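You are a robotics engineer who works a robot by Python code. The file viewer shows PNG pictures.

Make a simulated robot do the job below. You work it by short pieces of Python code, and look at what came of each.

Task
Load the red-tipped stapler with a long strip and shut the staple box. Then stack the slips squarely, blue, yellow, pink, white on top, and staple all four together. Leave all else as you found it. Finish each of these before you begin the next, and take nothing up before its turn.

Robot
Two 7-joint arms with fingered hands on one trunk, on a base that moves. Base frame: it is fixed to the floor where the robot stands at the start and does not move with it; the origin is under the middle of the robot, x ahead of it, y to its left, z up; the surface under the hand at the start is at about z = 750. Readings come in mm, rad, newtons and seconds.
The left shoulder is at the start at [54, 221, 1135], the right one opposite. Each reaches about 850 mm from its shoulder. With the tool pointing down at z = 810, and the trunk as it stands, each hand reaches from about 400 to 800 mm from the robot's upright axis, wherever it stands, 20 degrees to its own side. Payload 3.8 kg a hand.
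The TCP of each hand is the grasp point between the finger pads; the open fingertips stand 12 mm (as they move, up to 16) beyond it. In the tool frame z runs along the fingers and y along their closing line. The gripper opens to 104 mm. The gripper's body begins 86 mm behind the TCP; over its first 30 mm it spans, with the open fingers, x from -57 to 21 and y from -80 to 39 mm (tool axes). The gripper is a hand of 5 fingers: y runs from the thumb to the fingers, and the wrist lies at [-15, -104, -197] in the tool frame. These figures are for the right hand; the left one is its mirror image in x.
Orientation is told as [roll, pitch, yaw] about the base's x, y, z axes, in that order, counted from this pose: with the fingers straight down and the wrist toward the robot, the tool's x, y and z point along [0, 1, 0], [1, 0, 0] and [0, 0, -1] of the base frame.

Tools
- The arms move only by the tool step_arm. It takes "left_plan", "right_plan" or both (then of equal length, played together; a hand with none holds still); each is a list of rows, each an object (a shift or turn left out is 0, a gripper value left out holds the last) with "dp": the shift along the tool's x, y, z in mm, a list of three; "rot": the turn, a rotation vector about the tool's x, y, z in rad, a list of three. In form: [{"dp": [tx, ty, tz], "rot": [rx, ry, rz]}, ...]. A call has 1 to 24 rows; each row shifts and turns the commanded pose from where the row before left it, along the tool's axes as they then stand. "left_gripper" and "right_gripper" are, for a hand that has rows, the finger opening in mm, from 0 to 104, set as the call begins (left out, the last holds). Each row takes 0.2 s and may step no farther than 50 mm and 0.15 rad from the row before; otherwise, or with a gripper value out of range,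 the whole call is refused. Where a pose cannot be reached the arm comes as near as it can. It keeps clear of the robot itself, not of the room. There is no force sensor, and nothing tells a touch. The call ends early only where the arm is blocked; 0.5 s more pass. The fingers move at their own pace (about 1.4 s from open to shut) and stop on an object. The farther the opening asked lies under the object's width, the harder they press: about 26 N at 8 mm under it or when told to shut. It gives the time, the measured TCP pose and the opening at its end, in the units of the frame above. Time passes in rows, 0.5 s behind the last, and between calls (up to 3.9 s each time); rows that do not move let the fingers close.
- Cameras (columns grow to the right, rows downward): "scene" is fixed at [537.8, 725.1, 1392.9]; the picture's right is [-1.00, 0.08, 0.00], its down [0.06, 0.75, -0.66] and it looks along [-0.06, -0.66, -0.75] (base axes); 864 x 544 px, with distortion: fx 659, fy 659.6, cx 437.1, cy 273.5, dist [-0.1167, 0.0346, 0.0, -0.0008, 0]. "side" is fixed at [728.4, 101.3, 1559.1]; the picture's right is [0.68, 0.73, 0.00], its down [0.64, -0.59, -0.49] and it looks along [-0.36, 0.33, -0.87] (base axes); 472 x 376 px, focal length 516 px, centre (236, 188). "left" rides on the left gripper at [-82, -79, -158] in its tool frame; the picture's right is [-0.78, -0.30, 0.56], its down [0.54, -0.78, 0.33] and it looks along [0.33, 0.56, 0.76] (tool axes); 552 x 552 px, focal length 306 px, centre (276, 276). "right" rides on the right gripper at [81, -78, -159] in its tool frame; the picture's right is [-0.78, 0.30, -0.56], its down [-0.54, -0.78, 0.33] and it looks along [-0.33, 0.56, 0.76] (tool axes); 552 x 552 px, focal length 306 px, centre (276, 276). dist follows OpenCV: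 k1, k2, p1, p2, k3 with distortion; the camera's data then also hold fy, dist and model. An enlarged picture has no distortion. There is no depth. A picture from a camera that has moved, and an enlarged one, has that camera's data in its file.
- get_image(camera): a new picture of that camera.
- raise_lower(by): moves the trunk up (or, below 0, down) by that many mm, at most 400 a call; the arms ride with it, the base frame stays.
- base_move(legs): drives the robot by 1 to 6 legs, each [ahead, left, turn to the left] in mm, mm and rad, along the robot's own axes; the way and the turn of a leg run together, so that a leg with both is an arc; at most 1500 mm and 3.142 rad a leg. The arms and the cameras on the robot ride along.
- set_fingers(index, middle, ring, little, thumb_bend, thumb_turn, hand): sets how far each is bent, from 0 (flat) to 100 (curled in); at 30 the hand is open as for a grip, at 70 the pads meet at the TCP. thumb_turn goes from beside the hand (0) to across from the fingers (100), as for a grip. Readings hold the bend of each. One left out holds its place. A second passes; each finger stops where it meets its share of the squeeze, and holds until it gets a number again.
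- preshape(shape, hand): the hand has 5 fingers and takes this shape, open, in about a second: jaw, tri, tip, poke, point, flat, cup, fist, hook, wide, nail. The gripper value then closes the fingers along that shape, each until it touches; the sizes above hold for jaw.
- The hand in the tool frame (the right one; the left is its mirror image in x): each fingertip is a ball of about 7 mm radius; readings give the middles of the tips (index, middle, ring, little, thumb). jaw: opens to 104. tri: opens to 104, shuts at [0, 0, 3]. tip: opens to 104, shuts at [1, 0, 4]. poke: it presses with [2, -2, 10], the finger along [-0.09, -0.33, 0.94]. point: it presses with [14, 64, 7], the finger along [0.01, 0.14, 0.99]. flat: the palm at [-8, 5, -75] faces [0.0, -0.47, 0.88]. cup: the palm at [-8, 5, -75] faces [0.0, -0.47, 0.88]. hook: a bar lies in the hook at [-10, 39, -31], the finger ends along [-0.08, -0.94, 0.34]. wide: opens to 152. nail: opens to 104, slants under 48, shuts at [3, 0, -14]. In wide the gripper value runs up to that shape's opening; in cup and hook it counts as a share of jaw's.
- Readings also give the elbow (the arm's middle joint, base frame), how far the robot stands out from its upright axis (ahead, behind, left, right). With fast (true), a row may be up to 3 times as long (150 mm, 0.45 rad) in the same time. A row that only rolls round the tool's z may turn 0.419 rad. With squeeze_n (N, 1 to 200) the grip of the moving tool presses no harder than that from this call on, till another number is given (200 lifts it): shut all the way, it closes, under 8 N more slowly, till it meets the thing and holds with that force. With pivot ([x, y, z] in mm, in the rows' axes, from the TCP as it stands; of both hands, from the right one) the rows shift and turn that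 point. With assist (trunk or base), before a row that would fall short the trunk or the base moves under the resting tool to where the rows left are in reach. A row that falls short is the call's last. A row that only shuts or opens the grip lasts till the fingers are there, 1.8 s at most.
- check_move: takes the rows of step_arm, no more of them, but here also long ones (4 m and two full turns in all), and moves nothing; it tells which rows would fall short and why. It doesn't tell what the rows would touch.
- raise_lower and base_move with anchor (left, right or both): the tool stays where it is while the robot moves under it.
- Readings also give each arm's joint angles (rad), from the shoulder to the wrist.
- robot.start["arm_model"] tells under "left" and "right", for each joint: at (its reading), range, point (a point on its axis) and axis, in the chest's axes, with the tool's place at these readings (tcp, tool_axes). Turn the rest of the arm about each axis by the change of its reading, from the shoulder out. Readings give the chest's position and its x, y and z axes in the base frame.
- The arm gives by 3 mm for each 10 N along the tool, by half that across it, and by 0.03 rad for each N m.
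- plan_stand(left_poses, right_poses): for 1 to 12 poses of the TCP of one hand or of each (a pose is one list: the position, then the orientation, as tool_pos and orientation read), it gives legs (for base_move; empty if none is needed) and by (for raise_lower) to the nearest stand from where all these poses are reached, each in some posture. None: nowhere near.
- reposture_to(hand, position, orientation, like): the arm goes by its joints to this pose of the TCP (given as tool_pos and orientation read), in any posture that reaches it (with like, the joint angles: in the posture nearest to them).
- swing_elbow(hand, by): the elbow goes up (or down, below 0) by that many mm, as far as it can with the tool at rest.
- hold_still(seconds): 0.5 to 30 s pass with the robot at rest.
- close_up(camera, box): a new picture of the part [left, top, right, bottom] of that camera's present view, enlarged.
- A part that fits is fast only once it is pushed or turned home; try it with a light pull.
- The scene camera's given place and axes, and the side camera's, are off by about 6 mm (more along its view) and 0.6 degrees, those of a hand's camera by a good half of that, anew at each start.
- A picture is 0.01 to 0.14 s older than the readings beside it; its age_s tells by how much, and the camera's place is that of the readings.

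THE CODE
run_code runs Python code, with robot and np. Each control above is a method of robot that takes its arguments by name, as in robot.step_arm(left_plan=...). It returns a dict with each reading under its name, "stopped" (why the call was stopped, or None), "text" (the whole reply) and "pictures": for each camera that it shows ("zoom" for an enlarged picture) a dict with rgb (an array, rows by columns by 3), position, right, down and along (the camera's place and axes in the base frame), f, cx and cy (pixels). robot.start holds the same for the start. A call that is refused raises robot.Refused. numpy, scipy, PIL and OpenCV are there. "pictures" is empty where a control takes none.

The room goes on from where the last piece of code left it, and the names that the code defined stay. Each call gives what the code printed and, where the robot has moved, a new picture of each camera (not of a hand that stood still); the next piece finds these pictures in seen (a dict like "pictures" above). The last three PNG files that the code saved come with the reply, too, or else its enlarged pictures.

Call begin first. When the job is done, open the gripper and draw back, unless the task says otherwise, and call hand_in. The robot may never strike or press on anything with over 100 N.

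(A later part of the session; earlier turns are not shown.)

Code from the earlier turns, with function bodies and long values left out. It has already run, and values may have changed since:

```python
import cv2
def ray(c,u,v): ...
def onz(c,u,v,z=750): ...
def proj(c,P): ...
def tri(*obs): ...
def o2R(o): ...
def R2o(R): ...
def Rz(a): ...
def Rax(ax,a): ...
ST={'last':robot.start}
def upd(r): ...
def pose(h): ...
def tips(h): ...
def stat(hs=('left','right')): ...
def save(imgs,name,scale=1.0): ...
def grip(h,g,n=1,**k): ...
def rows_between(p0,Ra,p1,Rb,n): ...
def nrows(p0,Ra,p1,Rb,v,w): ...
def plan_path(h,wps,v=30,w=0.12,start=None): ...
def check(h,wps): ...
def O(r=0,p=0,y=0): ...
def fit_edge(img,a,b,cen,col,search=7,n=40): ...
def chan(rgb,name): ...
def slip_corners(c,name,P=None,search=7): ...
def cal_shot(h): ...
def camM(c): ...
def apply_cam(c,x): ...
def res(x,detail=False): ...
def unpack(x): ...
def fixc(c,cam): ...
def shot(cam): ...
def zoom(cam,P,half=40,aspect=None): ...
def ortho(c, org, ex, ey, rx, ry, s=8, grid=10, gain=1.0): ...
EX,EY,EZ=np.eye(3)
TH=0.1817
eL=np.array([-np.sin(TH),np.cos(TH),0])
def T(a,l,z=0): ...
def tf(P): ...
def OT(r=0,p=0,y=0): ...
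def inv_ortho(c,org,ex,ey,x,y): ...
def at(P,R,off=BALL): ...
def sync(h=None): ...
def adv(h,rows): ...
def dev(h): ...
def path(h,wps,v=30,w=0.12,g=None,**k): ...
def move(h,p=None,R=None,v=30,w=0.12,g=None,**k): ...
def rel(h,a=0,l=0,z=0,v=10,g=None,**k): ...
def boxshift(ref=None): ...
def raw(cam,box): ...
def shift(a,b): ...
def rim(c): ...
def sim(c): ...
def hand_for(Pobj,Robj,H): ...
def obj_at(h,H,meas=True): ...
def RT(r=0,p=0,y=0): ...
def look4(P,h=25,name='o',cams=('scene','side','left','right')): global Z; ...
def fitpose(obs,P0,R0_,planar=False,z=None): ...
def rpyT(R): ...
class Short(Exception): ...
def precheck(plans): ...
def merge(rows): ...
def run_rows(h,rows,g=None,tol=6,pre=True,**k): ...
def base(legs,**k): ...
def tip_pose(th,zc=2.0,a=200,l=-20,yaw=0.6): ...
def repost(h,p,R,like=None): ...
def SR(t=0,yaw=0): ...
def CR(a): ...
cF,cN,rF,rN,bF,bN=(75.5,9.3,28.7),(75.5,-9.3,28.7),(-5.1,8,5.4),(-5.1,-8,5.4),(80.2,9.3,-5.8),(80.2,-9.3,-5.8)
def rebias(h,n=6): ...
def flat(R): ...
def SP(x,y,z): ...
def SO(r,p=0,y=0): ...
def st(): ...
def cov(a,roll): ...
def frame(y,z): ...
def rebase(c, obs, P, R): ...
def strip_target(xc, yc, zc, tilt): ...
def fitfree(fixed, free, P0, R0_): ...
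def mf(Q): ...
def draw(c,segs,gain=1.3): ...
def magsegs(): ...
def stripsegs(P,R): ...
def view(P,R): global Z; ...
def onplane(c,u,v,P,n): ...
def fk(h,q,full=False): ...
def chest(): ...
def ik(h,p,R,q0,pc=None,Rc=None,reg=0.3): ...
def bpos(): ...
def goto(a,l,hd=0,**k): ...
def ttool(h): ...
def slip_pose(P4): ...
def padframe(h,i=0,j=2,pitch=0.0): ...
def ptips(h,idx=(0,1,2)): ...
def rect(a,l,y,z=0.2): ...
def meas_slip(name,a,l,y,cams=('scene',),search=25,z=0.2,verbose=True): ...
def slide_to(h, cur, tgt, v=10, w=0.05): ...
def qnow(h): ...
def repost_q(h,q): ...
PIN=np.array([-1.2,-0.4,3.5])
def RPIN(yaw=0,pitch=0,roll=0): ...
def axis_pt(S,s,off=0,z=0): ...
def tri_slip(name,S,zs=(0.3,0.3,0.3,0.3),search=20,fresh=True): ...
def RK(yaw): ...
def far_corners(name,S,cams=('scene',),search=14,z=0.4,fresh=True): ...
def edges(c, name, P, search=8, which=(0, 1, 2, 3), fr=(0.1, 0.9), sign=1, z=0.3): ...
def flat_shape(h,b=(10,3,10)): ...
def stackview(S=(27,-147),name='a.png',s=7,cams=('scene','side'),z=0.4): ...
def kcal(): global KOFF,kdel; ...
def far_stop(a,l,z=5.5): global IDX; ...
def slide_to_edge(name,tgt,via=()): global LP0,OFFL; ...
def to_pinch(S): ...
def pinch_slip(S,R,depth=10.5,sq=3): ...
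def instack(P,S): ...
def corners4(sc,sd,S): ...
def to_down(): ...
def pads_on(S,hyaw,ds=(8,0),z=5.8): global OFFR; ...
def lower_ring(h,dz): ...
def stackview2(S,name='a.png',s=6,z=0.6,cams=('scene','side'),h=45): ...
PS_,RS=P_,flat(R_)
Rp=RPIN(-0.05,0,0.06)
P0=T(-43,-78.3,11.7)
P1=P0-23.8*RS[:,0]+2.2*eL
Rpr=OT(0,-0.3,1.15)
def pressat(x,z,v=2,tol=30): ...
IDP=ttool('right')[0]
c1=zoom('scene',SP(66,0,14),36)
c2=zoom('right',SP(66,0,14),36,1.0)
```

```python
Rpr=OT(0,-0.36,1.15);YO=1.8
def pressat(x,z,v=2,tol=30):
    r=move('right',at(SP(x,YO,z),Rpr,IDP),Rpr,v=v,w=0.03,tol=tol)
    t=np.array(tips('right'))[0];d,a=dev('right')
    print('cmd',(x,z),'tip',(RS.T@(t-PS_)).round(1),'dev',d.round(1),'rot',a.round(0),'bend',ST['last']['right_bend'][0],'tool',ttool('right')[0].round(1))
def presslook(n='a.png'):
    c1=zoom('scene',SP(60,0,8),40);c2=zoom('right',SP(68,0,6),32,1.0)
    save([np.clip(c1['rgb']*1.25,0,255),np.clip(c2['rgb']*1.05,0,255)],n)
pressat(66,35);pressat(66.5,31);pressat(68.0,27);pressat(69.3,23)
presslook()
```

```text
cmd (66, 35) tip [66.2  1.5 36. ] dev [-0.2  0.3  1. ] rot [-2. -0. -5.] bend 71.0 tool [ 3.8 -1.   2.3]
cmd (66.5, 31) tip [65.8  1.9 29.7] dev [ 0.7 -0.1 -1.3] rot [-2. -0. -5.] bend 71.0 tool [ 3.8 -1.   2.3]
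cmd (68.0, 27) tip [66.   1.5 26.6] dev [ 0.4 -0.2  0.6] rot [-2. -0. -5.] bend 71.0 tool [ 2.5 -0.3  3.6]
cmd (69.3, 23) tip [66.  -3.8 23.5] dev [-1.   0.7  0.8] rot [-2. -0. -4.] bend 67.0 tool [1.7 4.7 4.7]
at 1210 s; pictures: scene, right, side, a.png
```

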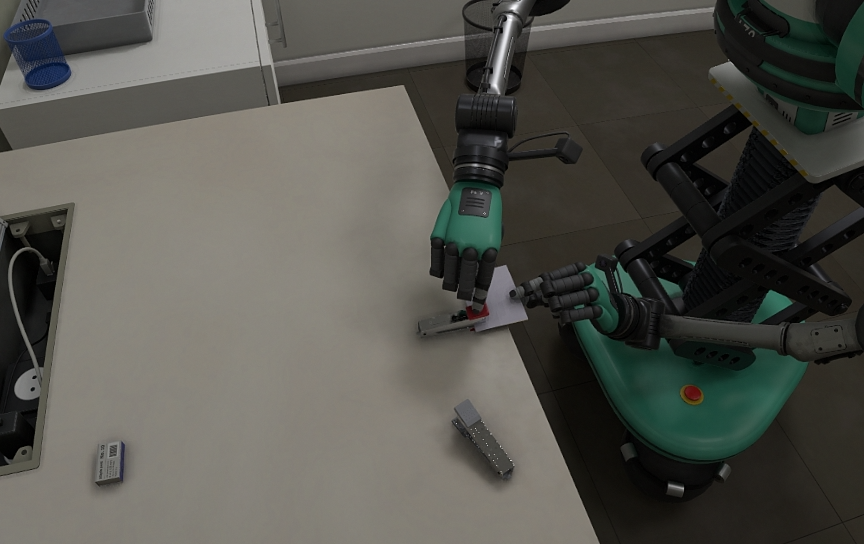

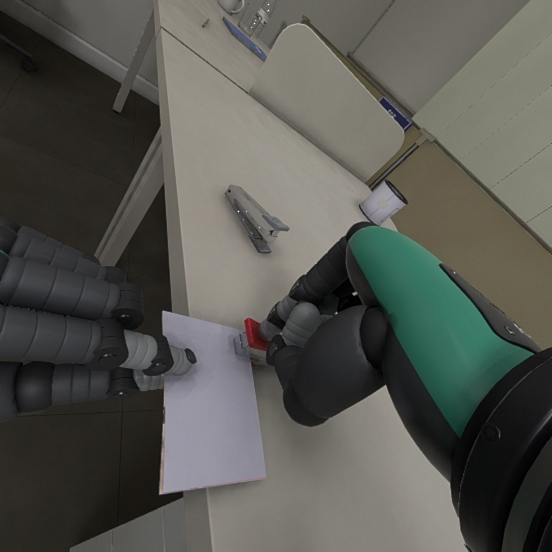

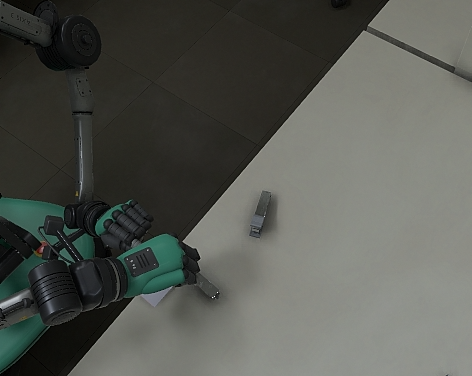

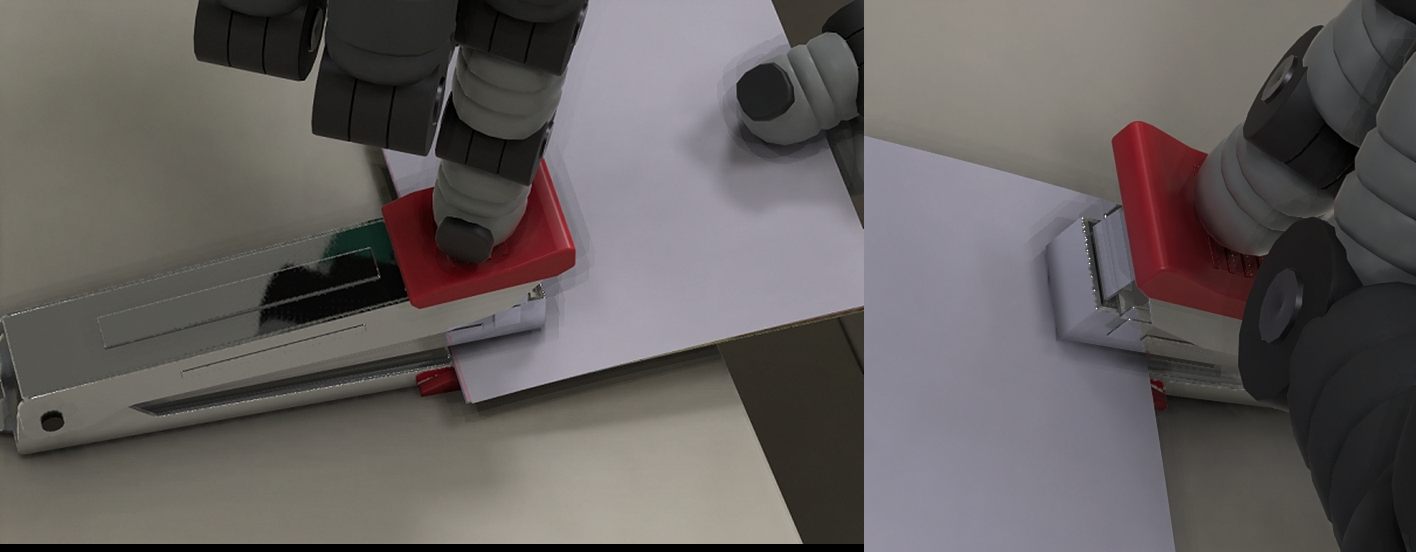

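```python
pressat(67.5,28);pressat(65.5,37);
path('right',[(at(SP(65,0,70),Rpr,IDP),Rpr),(at(SP(40,130,90),Rpr,IDP),Rpr)],v=12)
c1=zoom('scene',SP(60,0,8),40);save([np.clip(c1['rgb']*1.25,0,255)],'b.png')
upd(robot.preshape(shape='fist',hand='right'));upd(robot.hold_still(seconds=1.0))
print(ttool('right').round(1).tolist(),ST['last']['right_bend'])
Rv=OT(0,0,0.15);move('right',T(70,-230,70),Rv,v=20,w=0.1)
p,R=pose('right');Pv=p+R@np.array([-10,0,-50])
c=zoom('scene',Pv,70);d=zoom('side',Pv,70,1.0)
im=ortho(c,p+R@np.array([10,0,0]),R[:,1],-R[:,2],(-70,70),(-10,130),s=5,grid=10,gain=1.8)
save([im,np.clip(c['rgb']*1.6,0,255)],'a.png')
```

```text
cmd (67.5, 28) tip [65.3  0.5 27.9] dev [0.4 1.1 0.4] rot [-0. -1. -5.] bend 71.0 tool [ 2.2 -0.4  3.1]
cmd (65.5, 37) tip [64.6 -0.4 36.5] dev [-0.8  1.  -0.4] rot [-2. -0. -5.] bend 71.0 tool [2.7 0.6 3. ]
[[5.3, -5.1, -58.3], [-10.6, -7.8, -56.8], [-24.6, -9.0, -62.0], [-37.1, -10.4, -66.6], [19.6, 20.3, -19.6]] [100.0, 100.0, 100.0, 100.0, 84.0, 84.0]
at 1221 s; pictures: scene, right, side, b.png, a.png
```

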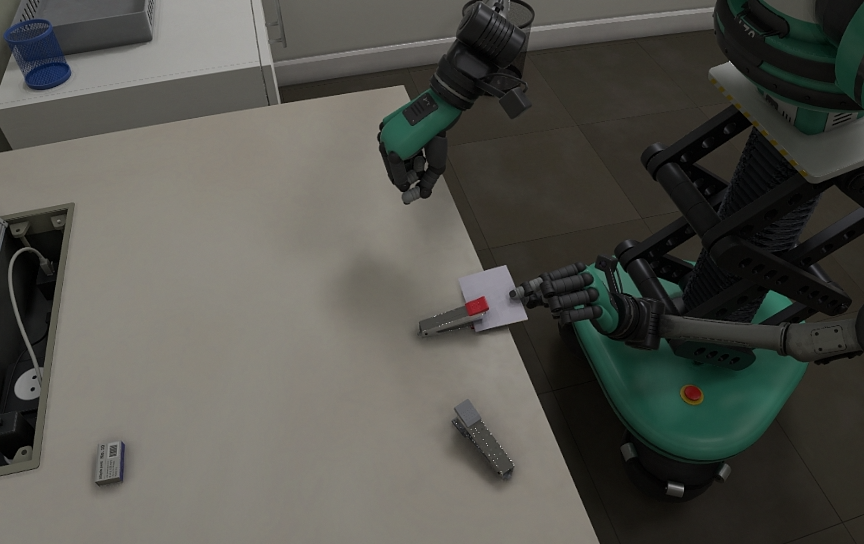

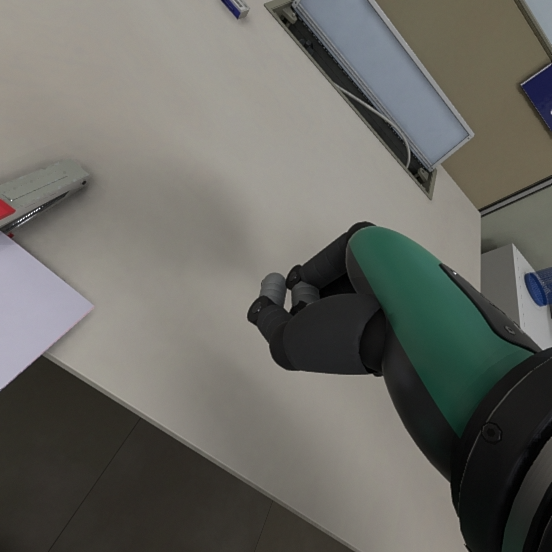

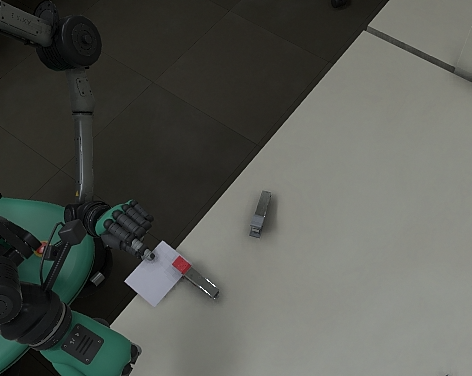

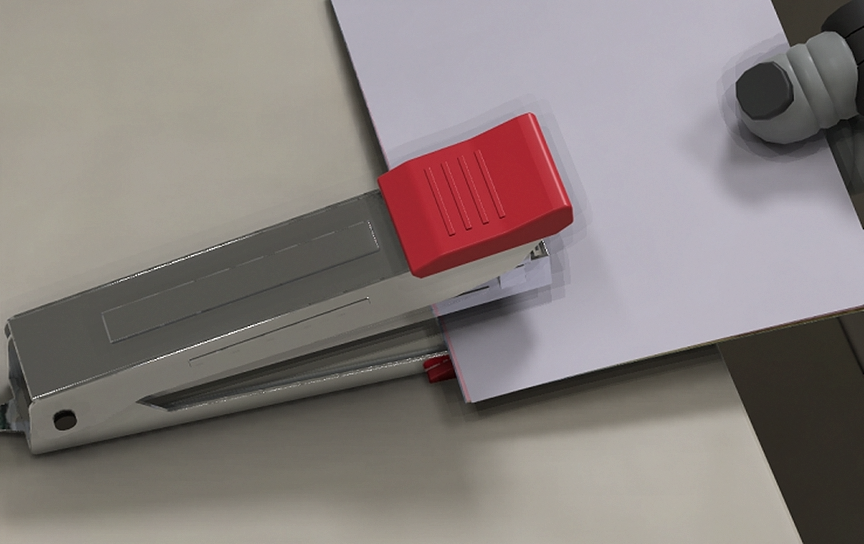

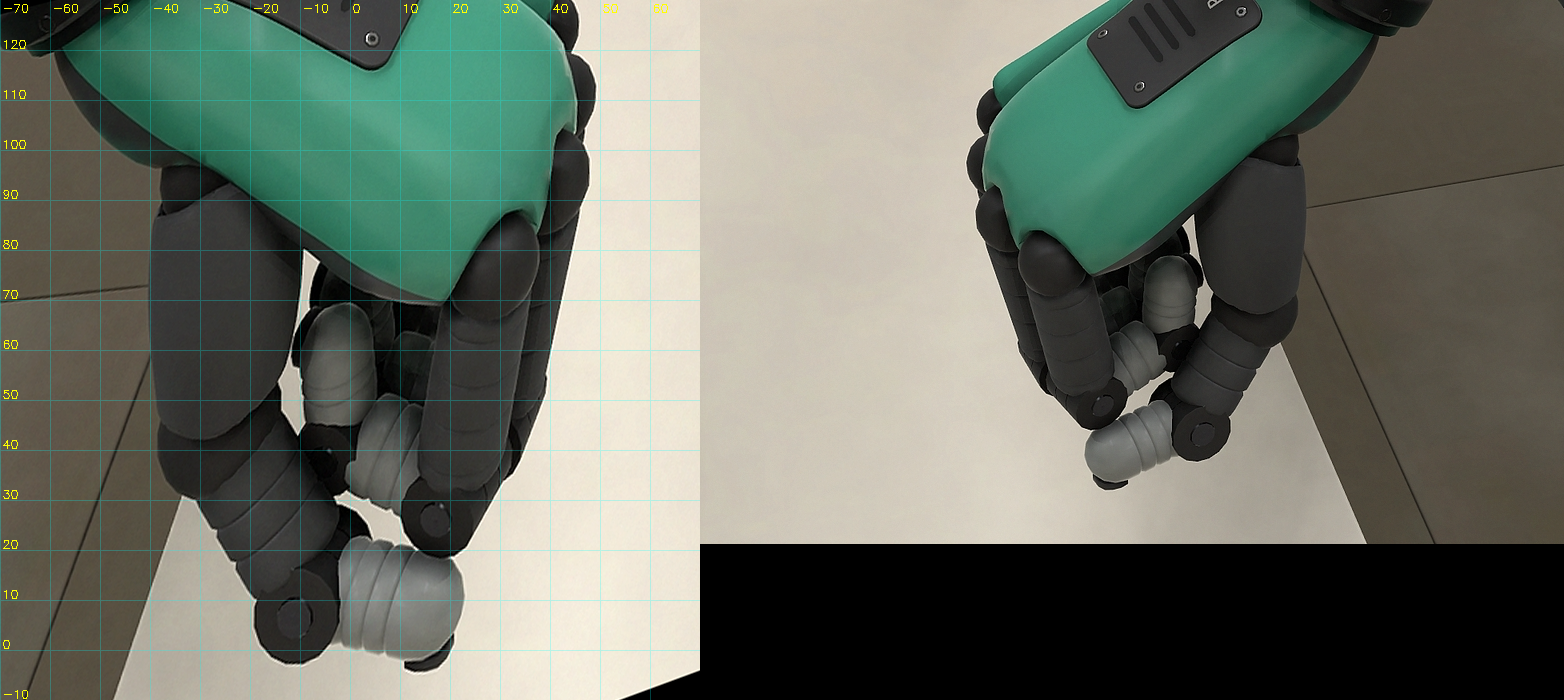

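```python
upd(robot.preshape(shape='flat',hand='right'));upd(robot.hold_still(seconds=1.5))
for i in range(2): upd(robot.set_fingers(index=100,middle=100,ring=100,little=100,hand='right'))
upd(robot.hold_still(seconds=1.0))
print(ttool('right').round(1).tolist(),ST['last']['right_bend'])
Rv=OT(0,-0.12,1.3);move('right',T(80,-170,60),Rv,v=20,w=0.1)
p,R=pose('right');Pv=p+R@np.array([-10,20,-45])
Z['scene']=c=zoom('scene',Pv,55);Z['right']=d=zoom('right',Pv,55,1.0);Z['left']=e_=zoom('left',Pv,55,1.0)
save([np.clip(c['rgb']*1.8,0,255)],'a.png');save([np.clip(d['rgb']*1.5,0,255),np.clip(e_['rgb']*2.2,0,255)],'b.png')
```

```text
[[3.6, -17.6, -21.6], [-10.1, -21.5, -33.4], [-23.3, -24.5, -36.8], [-35.6, -21.2, -42.5], [40.4, 56.9, -47.2]] [84.0, 88.0, 88.0, 88.0, 34.0, 10.0]
at 1230 s; pictures: scene, right, side, a.png, b.png
```

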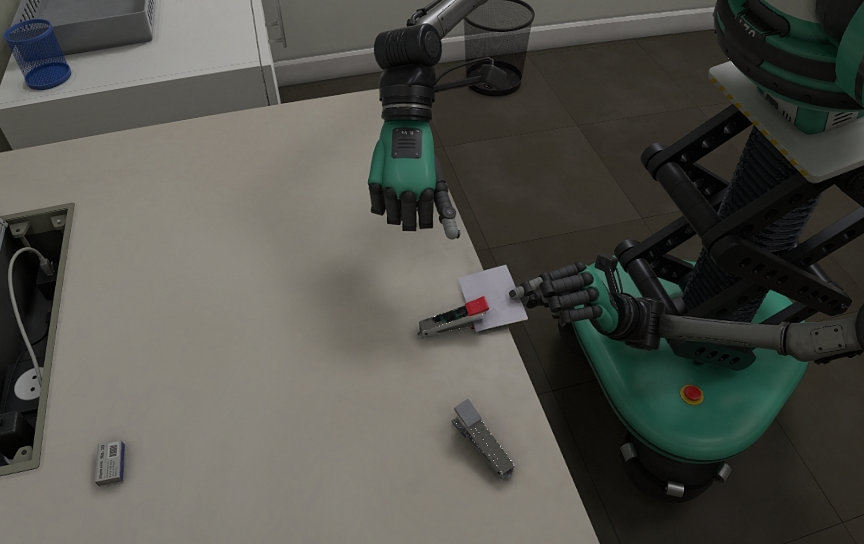

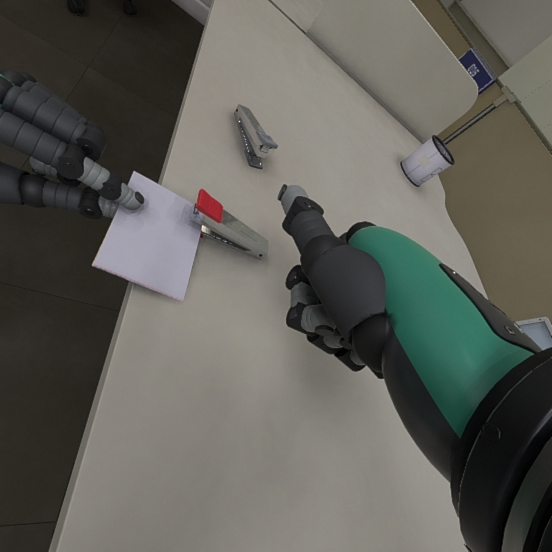

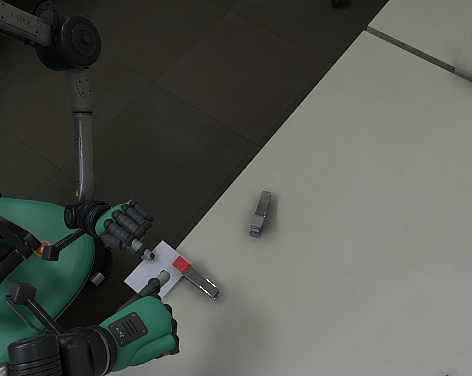

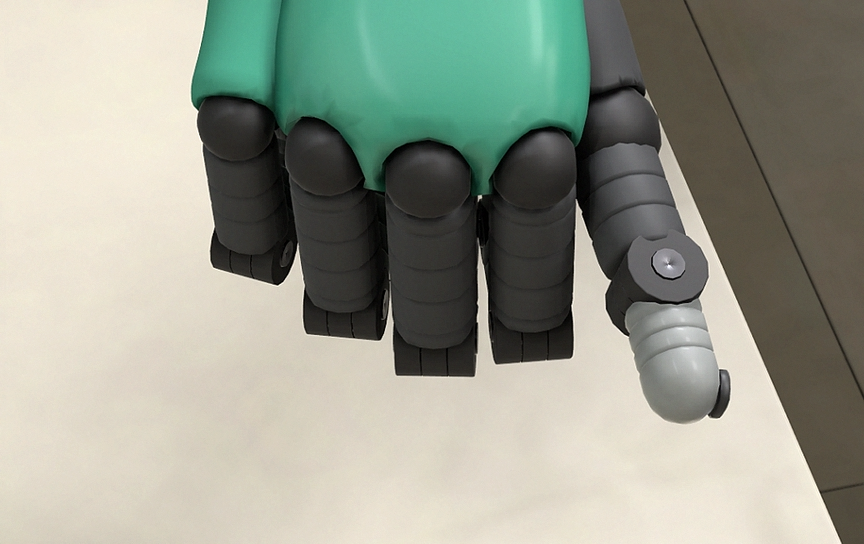

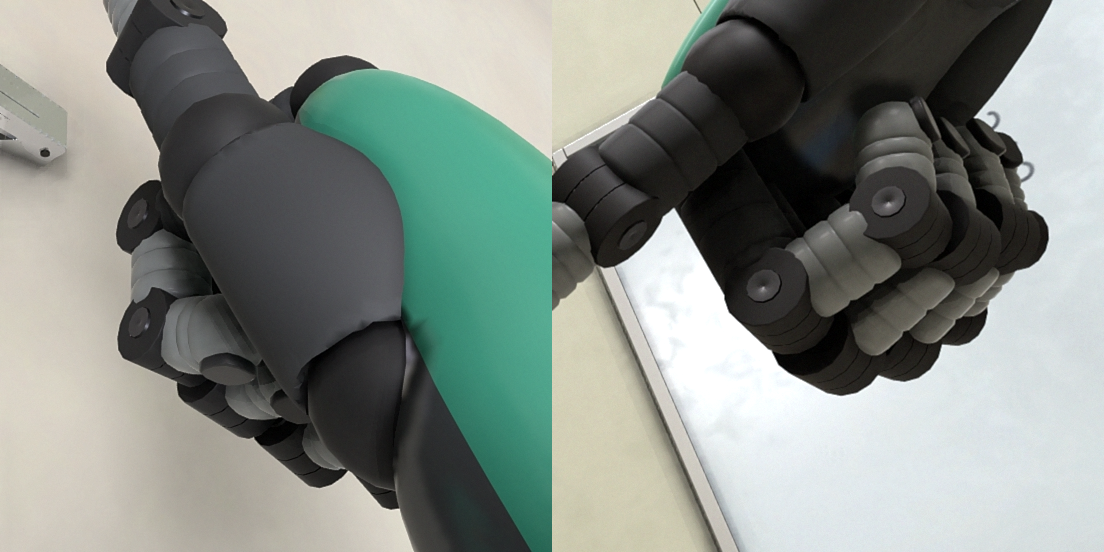

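```python
r=robot.hold_still(seconds=1.0)
upd(r)
print(r['text'])
print(ttool('right'))
```

```text
time: 1231.0
left_tool_pos: [390.2, 216.1, 758.4]
left_orientation: [-1.514, -1.457, 1.644]
left_finger_gap: 0.0
left_shape: tip
left_bend: [65.0, 97.0, 99.0, 100.0, 70.0, 100.0]
left_fingertips: [[-1.9, 8.5, 5.3], [9.5, -2.2, -53.2], [25.4, -6.1, -61.0], [36.6, -6.7, -67.3], [1.4, -4.4, 4.0]]
left_joint angles: [0.483, 0.745, -1.176, 1.569, -1.836, -1.471, 2.513]
left_elbow: [-22.0, 359.4, 845.0]
right_tool_pos: [508.5, 143.0, 809.7]
right_orientation: [0.0, -0.117, 1.471]
right_finger_gap: 56.4
right_shape: fingers
right_bend: [100.0, 100.0, 100.0, 100.0, 34.0, 10.0]
right_fingertips: [[5.6, -5.8, -56.6], [-10.1, -6.0, -57.5], [-24.6, -9.7, -62.5], [-39.4, -10.0, -66.6], [40.4, 56.9, -47.2]]
right_joint angles: [1.522, 0.216, -1.318, 1.079, 1.635, -0.932, -0.595]
right_elbow: [312.6, -245.7, 990.5]
trunk travel left (down, up): [-154.0, 302.0]
robot x, y, heading: [-85.0, -60.8, 0.184]
stands out: [687.0, 358.0, 476.0, 341.0]
chest position: [-51.6, -53.4, 1077.4]
chest axes: [[0.9554, 0.1782, -0.2354], [-0.1834, 0.983, -0.0001], [0.2314, 0.0432, 0.9719]]
[[  5.6  -5.8 -56.6]
 [-10.1  -6.  -57.5]
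 [-24.6  -9.7 -62.5]
 [-39.4 -10.  -66.6]
 [ 40.4  56.9 -47.2]]
at 1231 s; pictures: scene, side
```

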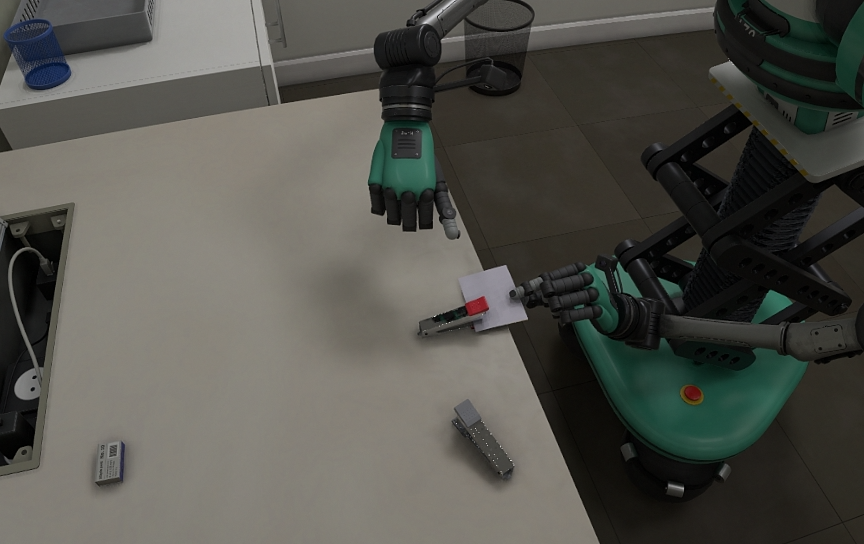

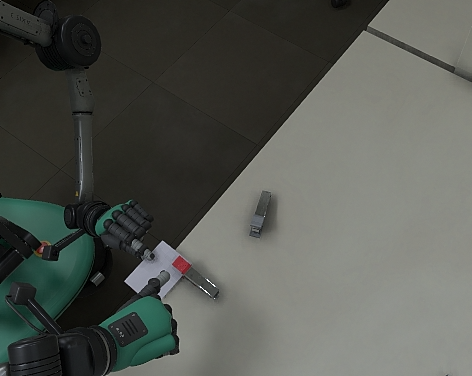

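```python
for n in ['cF','cN','rF','rN','bF','bN']:
    print(n, globals().get(n))
look4(SP(40,0,10),55,'o')
Zs=dict(Z)
for c in Zs:
    print(c,{n:np.round(proj(Zs[c],SP(*globals()[n])),0).tolist() for n in ['cF','cN','rF','rN','bF','bN']}, Zs[c]['rgb'].shape)
```

```text
cF (75.5, 9.3, 28.7)
cN (75.5, -9.3, 28.7)
rF (-5.1, 8, 5.4)
rN (-5.1, -8, 5.4)
bF (80.2, 9.3, -5.8)
bN (80.2, -9.3, -5.8)
scene {'cF': [594.0, 148.0], 'cN': [619.0, 219.0], 'rF': [207.0, 293.0], 'rN': [223.0, 355.0], 'bF': [607.0, 250.0], 'bN': [631.0, 319.0]} (544, 864, 3)
side {'cF': [139.0, 128.0], 'cN': [175.0, 89.0], 'rF': [322.0, 288.0], 'rN': [351.0, 253.0], 'bF': [140.0, 155.0], 'bN': [174.0, 117.0]} (376, 472, 3)
left {'cF': [206.0, 131.0], 'cN': [124.0, 170.0], 'rF': [406.0, 312.0], 'rN': [342.0, 336.0], 'bF': [244.0, 310.0], 'bN': [153.0, 347.0]} (552, 552, 3)
right {'cF': [145.0, 173.0], 'cN': [162.0, 101.0], 'rF': [444.0, 405.0], 'rN': [448.0, 347.0], 'bF': [45.0, 267.0], 'bN': [65.0, 197.0]} (552, 552, 3)
at 1231 s; pictures: o1.png, o2.png
```

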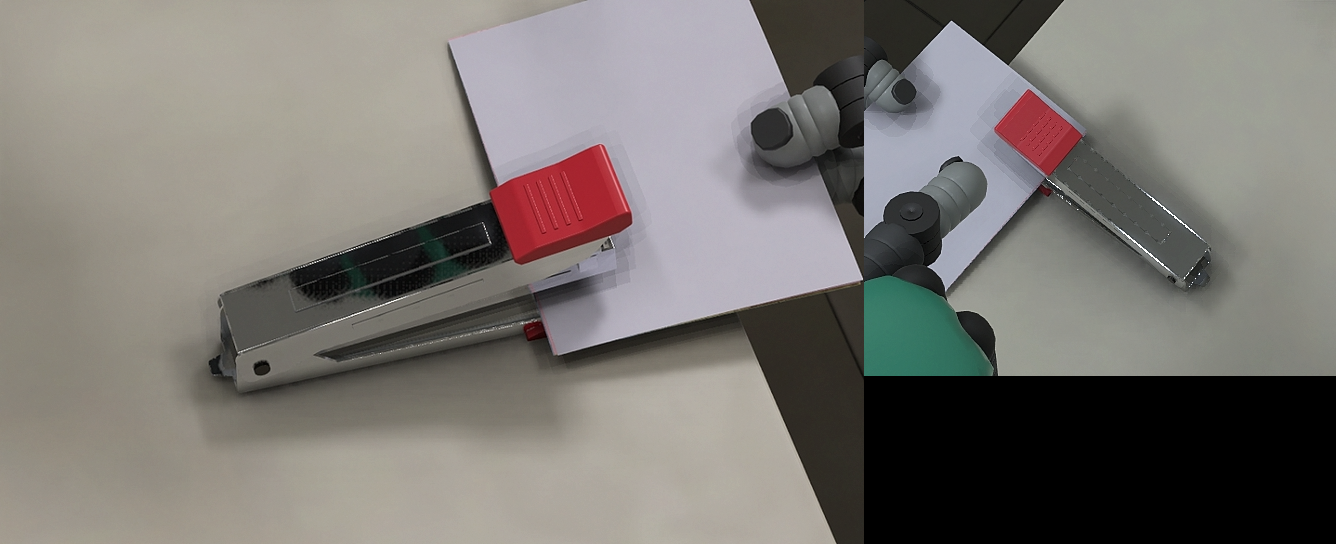

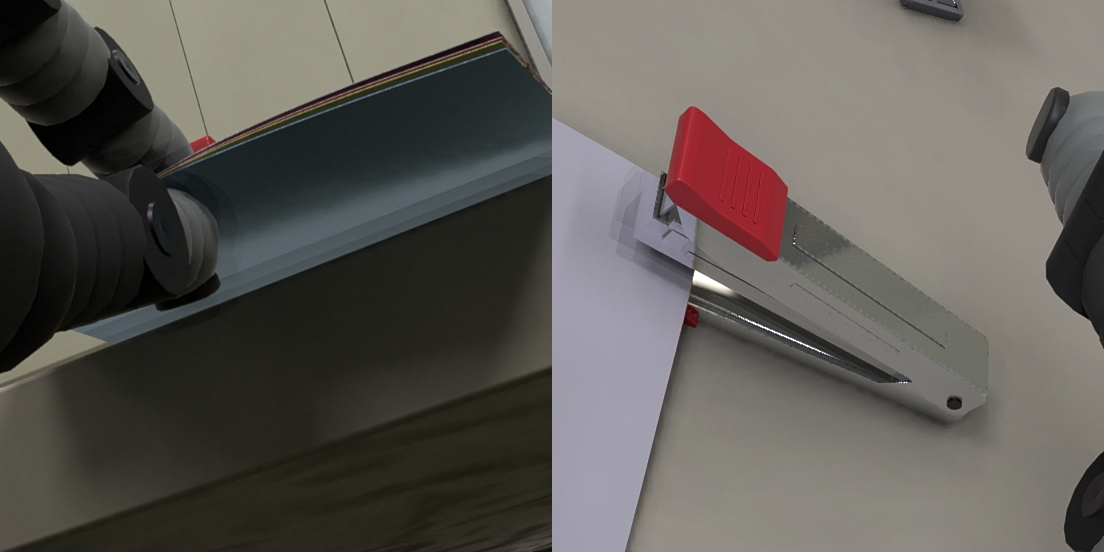

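```python
obs=[(Zs['scene'],cF,602,145),(Zs['scene'],cN,630,214),(Zs['scene'],(0,-8.6,0),262,367.5),(Zs['scene'],rF,220,294),(Zs['scene'],rN,237,356),
(Zs['right'],cF,117,181),(Zs['right'],cN,140,108),(Zs['right'],(0,8.6,0),402,402.5),(Zs['side'],cF,131,127),(Zs['side'],cN,166,90),(Zs['side'],(0,8.6,0),308,279)]
P_,R_,e=fitpose(obs,PS_,RS,planar=True)
print(tf(P_),rpyT(R_) if False else np.arctan2((Rz(-TH)@R_)[1,0],(Rz(-TH)@R_)[0,0]),e)
for c,X,u,v in obs: print(X,(proj(c,P_+R_@np.array(X))-[u,v]).round(1))
```

```text
[100.17 -60.94   8.96] 3.1365387547757773 2.397438867299988
(75.5, 9.3, 28.7) [ 0.2 -5.6]
(75.5, -9.3, 28.7) [ 0.2 -5.1]
(0, -8.6, 0) [2.1 1.4]
(-5.1, 8, 5.4) [-0.4  0.4]
(-5.1, -8, 5.4) [ 1.4 -0.2]
(75.5, 9.3, 28.7) [13.9 -5.6]
(75.5, -9.3, 28.7) [ 5.5 -7.5]
(0, 8.6, 0) [-0.3  0.8]
(75.5, 9.3, 28.7) [-0.9  1. ]
(75.5, -9.3, 28.7) [-1.3 -2.1]
(0, 8.6, 0) [-1.7  0.9]
at 1231 s; pictures: none, as the robot has not moved
```

```python
PS_,RS=P_,flat(R_)
p,R=pose('right')
K=p+R@np.array([-5,22,-32])
look4(K,45,'o')
Zk=dict(Z)
for c in Zk:
    print(c,[np.round(proj(Zk[c],p+R@np.array(x)),0).tolist() for x in [(15,19,-33),(-11,22,-22),(6,19,-24),(-27,20,-26)]])
print(tf(p),R)
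```

```text
scene [[553.0, 259.0], [397.0, 320.0], [500.0, 301.0], [301.0, 293.0]]
side [[189.0, 139.0], [255.0, 211.0], [213.0, 170.0], [277.0, 257.0]]
left [[230.0, 223.0], [312.0, 336.0], [275.0, 288.0], [360.0, 334.0]]
right [[182.0, 223.0], [262.0, 310.0], [190.0, 270.0], [342.0, 360.0]]
[  79.73 -169.77   59.7 ] [[-1.    0.1   0.01]
 [ 0.1   0.99  0.12]
 [ 0.    0.12 -0.99]]
at 1231 s; pictures: o1.png, o2.png
```

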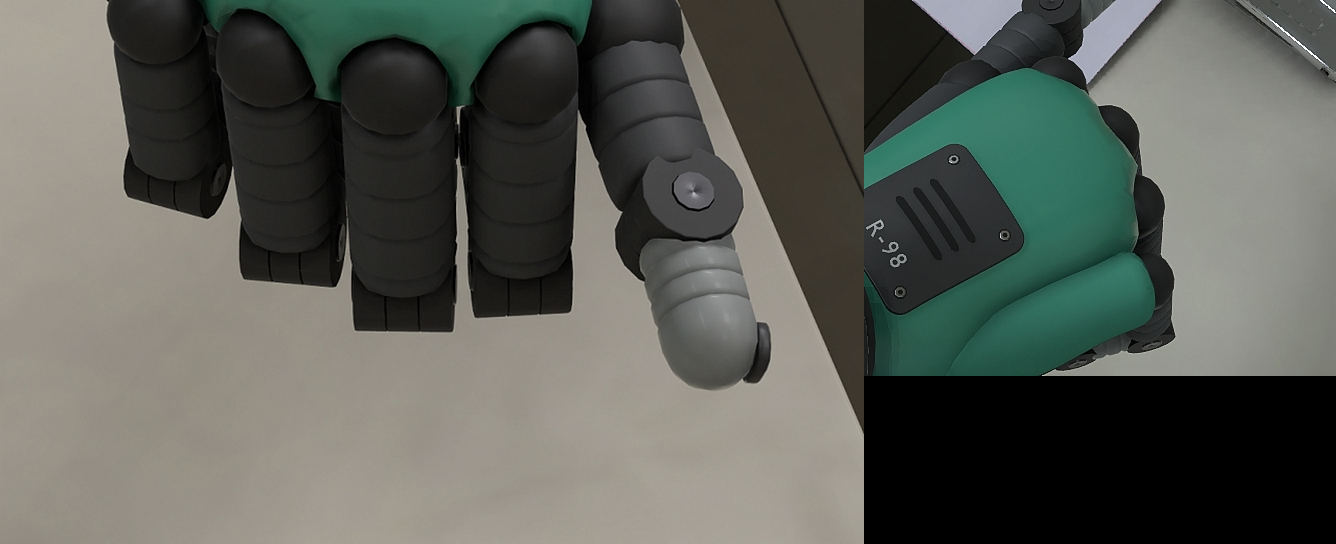

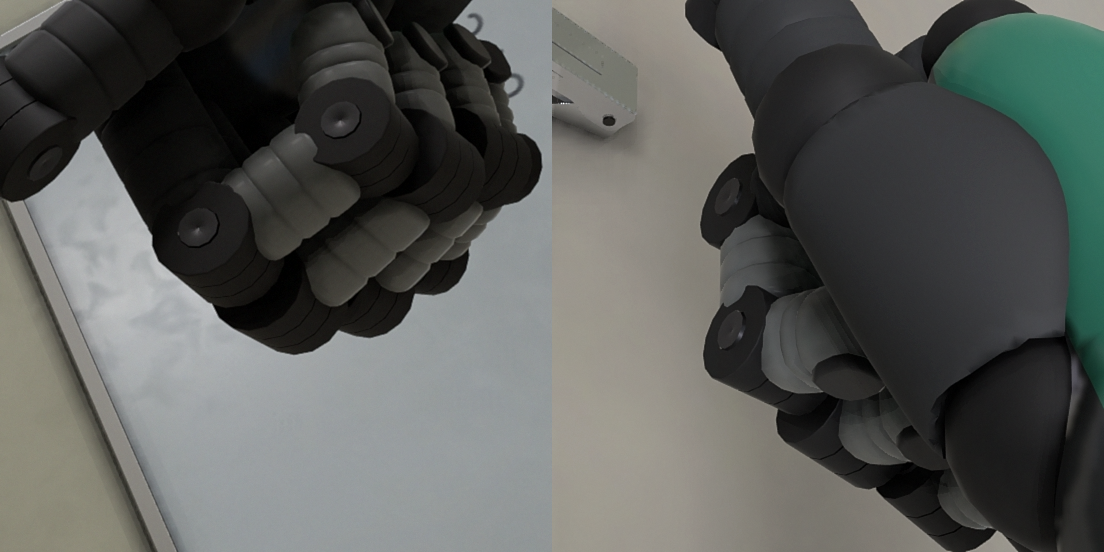

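```python
for nm,o in [('PIP',[(Zk['left'],198,228),(Zk['right'],178,194)]),('DIP',[(Zk['left'],341,120),(Zk['right'],180,328)])]:
    P,e=tri(*o);print(nm,(R.T@(P-p)).round(1),e)
# scene rays of bottom edges in tool frame
for nm,(u,v) in {'midL':(355,330),'midR':(453,331),'idxL':(473,316),'idxR':(571,311),'ringL':(242,278),'ringR':(335,286)}.items():
    o,d=ray(Zk['scene'],u,v);o=R.T@(o-p);d=R.T@d
    print(nm,[ (o+d*(y-o[1])/d[1]).round(1).tolist() for y in (10,15,20)])
print(R.T@Zk['scene']['along'])
```

```text
PIP [ 17.6  22.9 -33.4] [0.03 0.03]
DIP [ 13.9  -1.6 -40.1] [0.13 0.13]
midL [[-19.1, 10.0, -10.4], [-18.7, 15.0, -14.3], [-18.3, 20.0, -18.3]]
midR [[-2.4, 10.0, -10.5], [-2.1, 15.0, -14.4], [-1.8, 20.0, -18.4]]
idxL [[1.1, 10.0, -13.8], [1.3, 15.0, -17.7], [1.6, 20.0, -21.6]]
idxR [[17.7, 10.0, -15.2], [17.8, 15.0, -19.1], [17.9, 20.0, -23.0]]
ringL [[-37.8, 10.0, -21.2], [-37.3, 15.0, -25.0], [-36.7, 20.0, -28.9]]
ringR [[-22.2, 10.0, -19.8], [-21.7, 15.0, -23.6], [-21.3, 20.0, -27.5]]
[-0.01 -0.75  0.67]
at 1231 s; pictures: none, as the robot has not moved
```

```python
KN=np.array([-10.3,23.5,-21.5])
Rk=OT(0,-0.12,1.2)
tgt=at(SP(65,0,24+22),Rk,KN)
print(tf(tgt))
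move('right',np.r_[pose('right')[0][:2],tgt[2]+15],Rk,v=15)
move('right',tgt+[0,0,15],Rk,v=15)
move('right',at(SP(65,0,24+12),Rk,KN),Rk,v=8)
print(dev('right'),dev('left'))
look4(SP(62,0,22),45,'o')
```

```text
[ 18.05 -76.22  30.8 ]
(array([-0.81,  0.7 , -0.2 ]), array([ 5.74,  0.94, -9.33])) (array([-0.66, -0.84,  1.35]), array([ 5.77,  6.67, -3.12]))
at 1235 s; pictures: scene, right, side, o1.png, o2.png
```

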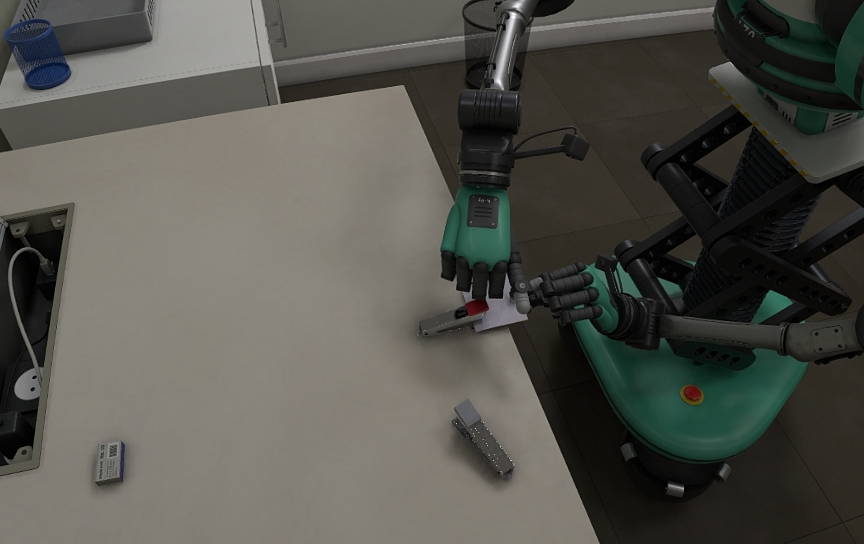

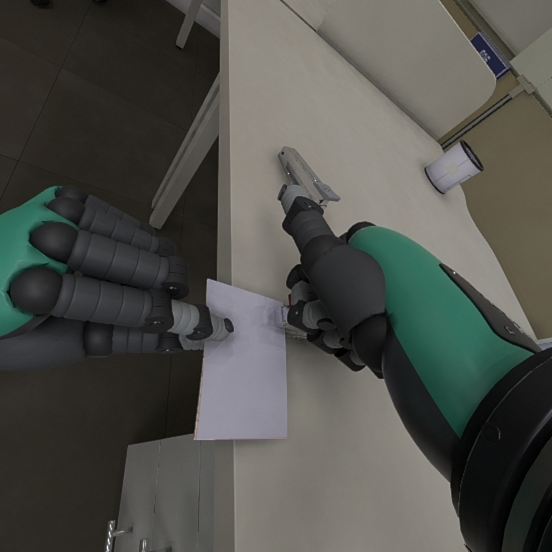

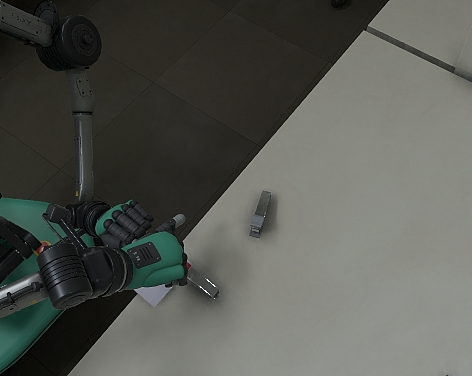

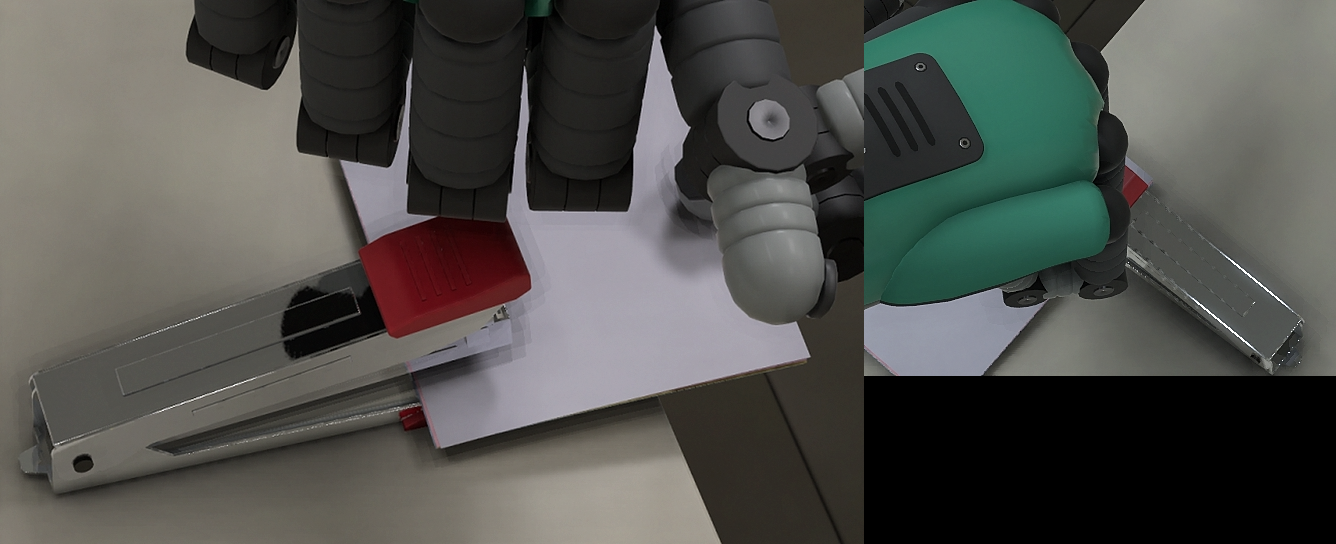

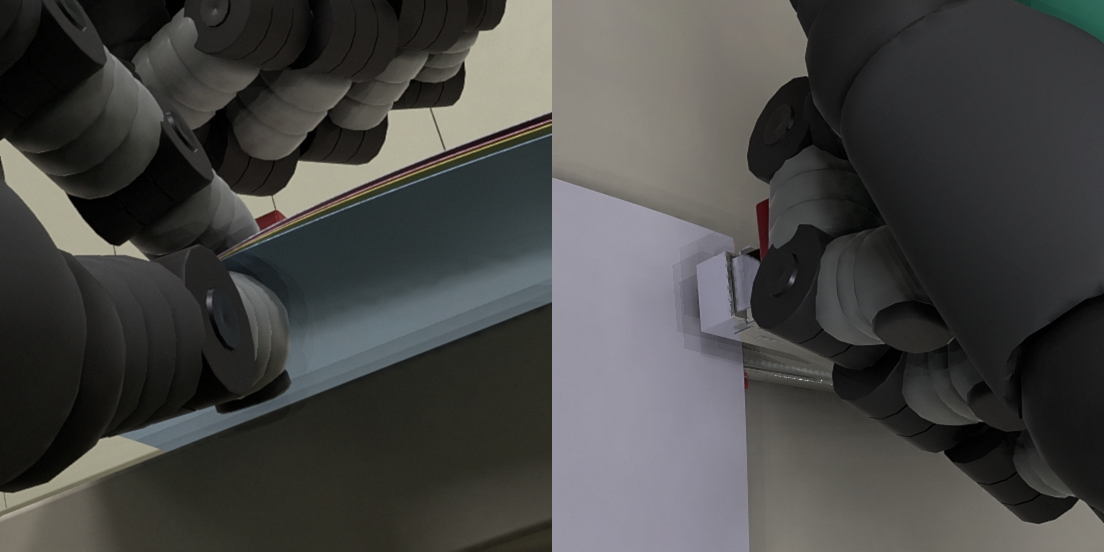

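```python
p,R=pose('right')
for c in ['left','scene']:
    print(c,'KN',proj(Z[c],p+R@KN).round(0),'cF',proj(Z[c],SP(*cF)).round(0),'cN',proj(Z[c],SP(*cN)).round(0),'idxcap',proj(Z[c],p+R@np.array([17.6,22.9,-33.4])).round(0))
c=zoom('left',SP(68,0,36),22,1.0)
im=np.clip(c['rgb']*2.6,0,255).astype(np.uint8).copy()
def mk(im,c,P,col=(0,255,0)):
    u,v=proj(c,P);cv2.circle(im,(int(u),int(v)),3,col,-1)
mk(im,c,p+R@KN);mk(im,c,SP(*cF),(255,255,0));mk(im,c,SP(*cN),(255,255,0))
for xx in (-18.5,-2):
    for th in np.arange(0,6.28,0.3):
        mk(im,c,p+R@np.array([xx,23.5+8*np.cos(th),-29.5+8*np.sin(th)]),(0,255,255))
save([im],'a.png')
```

```text
left KN [244. 195.] cF [278. 197.] cN [179. 241.] idxcap [103. 107.]
scene KN [458. 214.] cF [495. 187.] cN [529. 271.] idxcap [634. 174.]
at 1235 s; pictures: a.png
```

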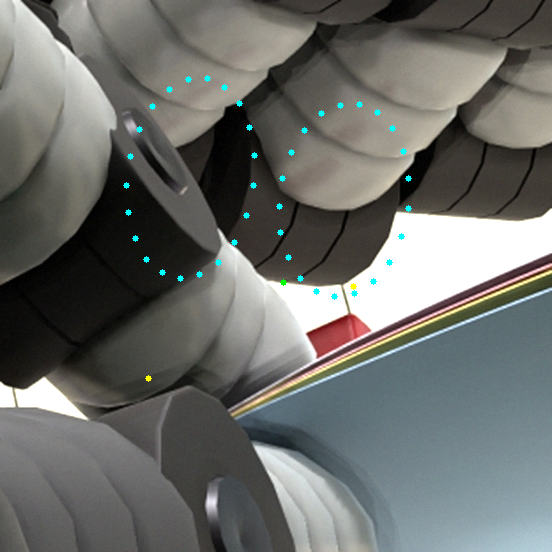

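```python
def kpress(x,z,v=2,tol=30,y=0):
    r=move('right',at(SP(x,y,z),Rk,KN),Rk,v=v,w=0.03,tol=tol)
    p,R=pose('right');d,a=dev('right')
    print('cmd',(x,z),'knuckle',(RS.T@(p+R@KN-PS_)).round(1),'dev',d.round(1),'rot',a.round(0),'bend',ST['last']['right_bend'][:2],'mid',ttool('right')[1].round(1))
def klook(n='a.png'):
    c1=zoom('scene',SP(60,0,8),40);c2=zoom('right',SP(72,0,3),25,1.0)
    save([np.clip(c1['rgb']*1.25,0,255),np.clip(c2['rgb']*1.05,0,255)],n)
kpress(65,27,v=3)
kpress(65,23)
klook('a.png')
kpress(66.2,19)
kpress(67.2,15)
klook('b.png')
```

```text
cmd (65, 27) knuckle [63.5 -1.8 26.6] dev [ 1.5  2.  -0.5] rot [ 5. -1. -7.] bend [100.0, 100.0] mid [-10.1  -6.  -57.5]
cmd (65, 23) knuckle [64.9 -0.7 23.7] dev [0.  1.  0.6] rot [ 5. -1. -7.] bend [100.0, 100.0] mid [ -8.7  -7.4 -59. ]
cmd (66.2, 19) knuckle [65.6 -1.7 19.8] dev [0.5 1.7 0.9] rot [-3.  1. -7.] bend [100.0, 100.0] mid [-10.   -5.9 -57.9]
cmd (67.2, 15) knuckle [66.2 -0.8 14.6] dev [ 0.8  0.9 -0.3] rot [-3.  1. -9.] bend [100.0, 100.0] mid [-11.8  -4.7 -59.6]
at 1239 s; pictures: scene, right, side, a.png, b.png
```

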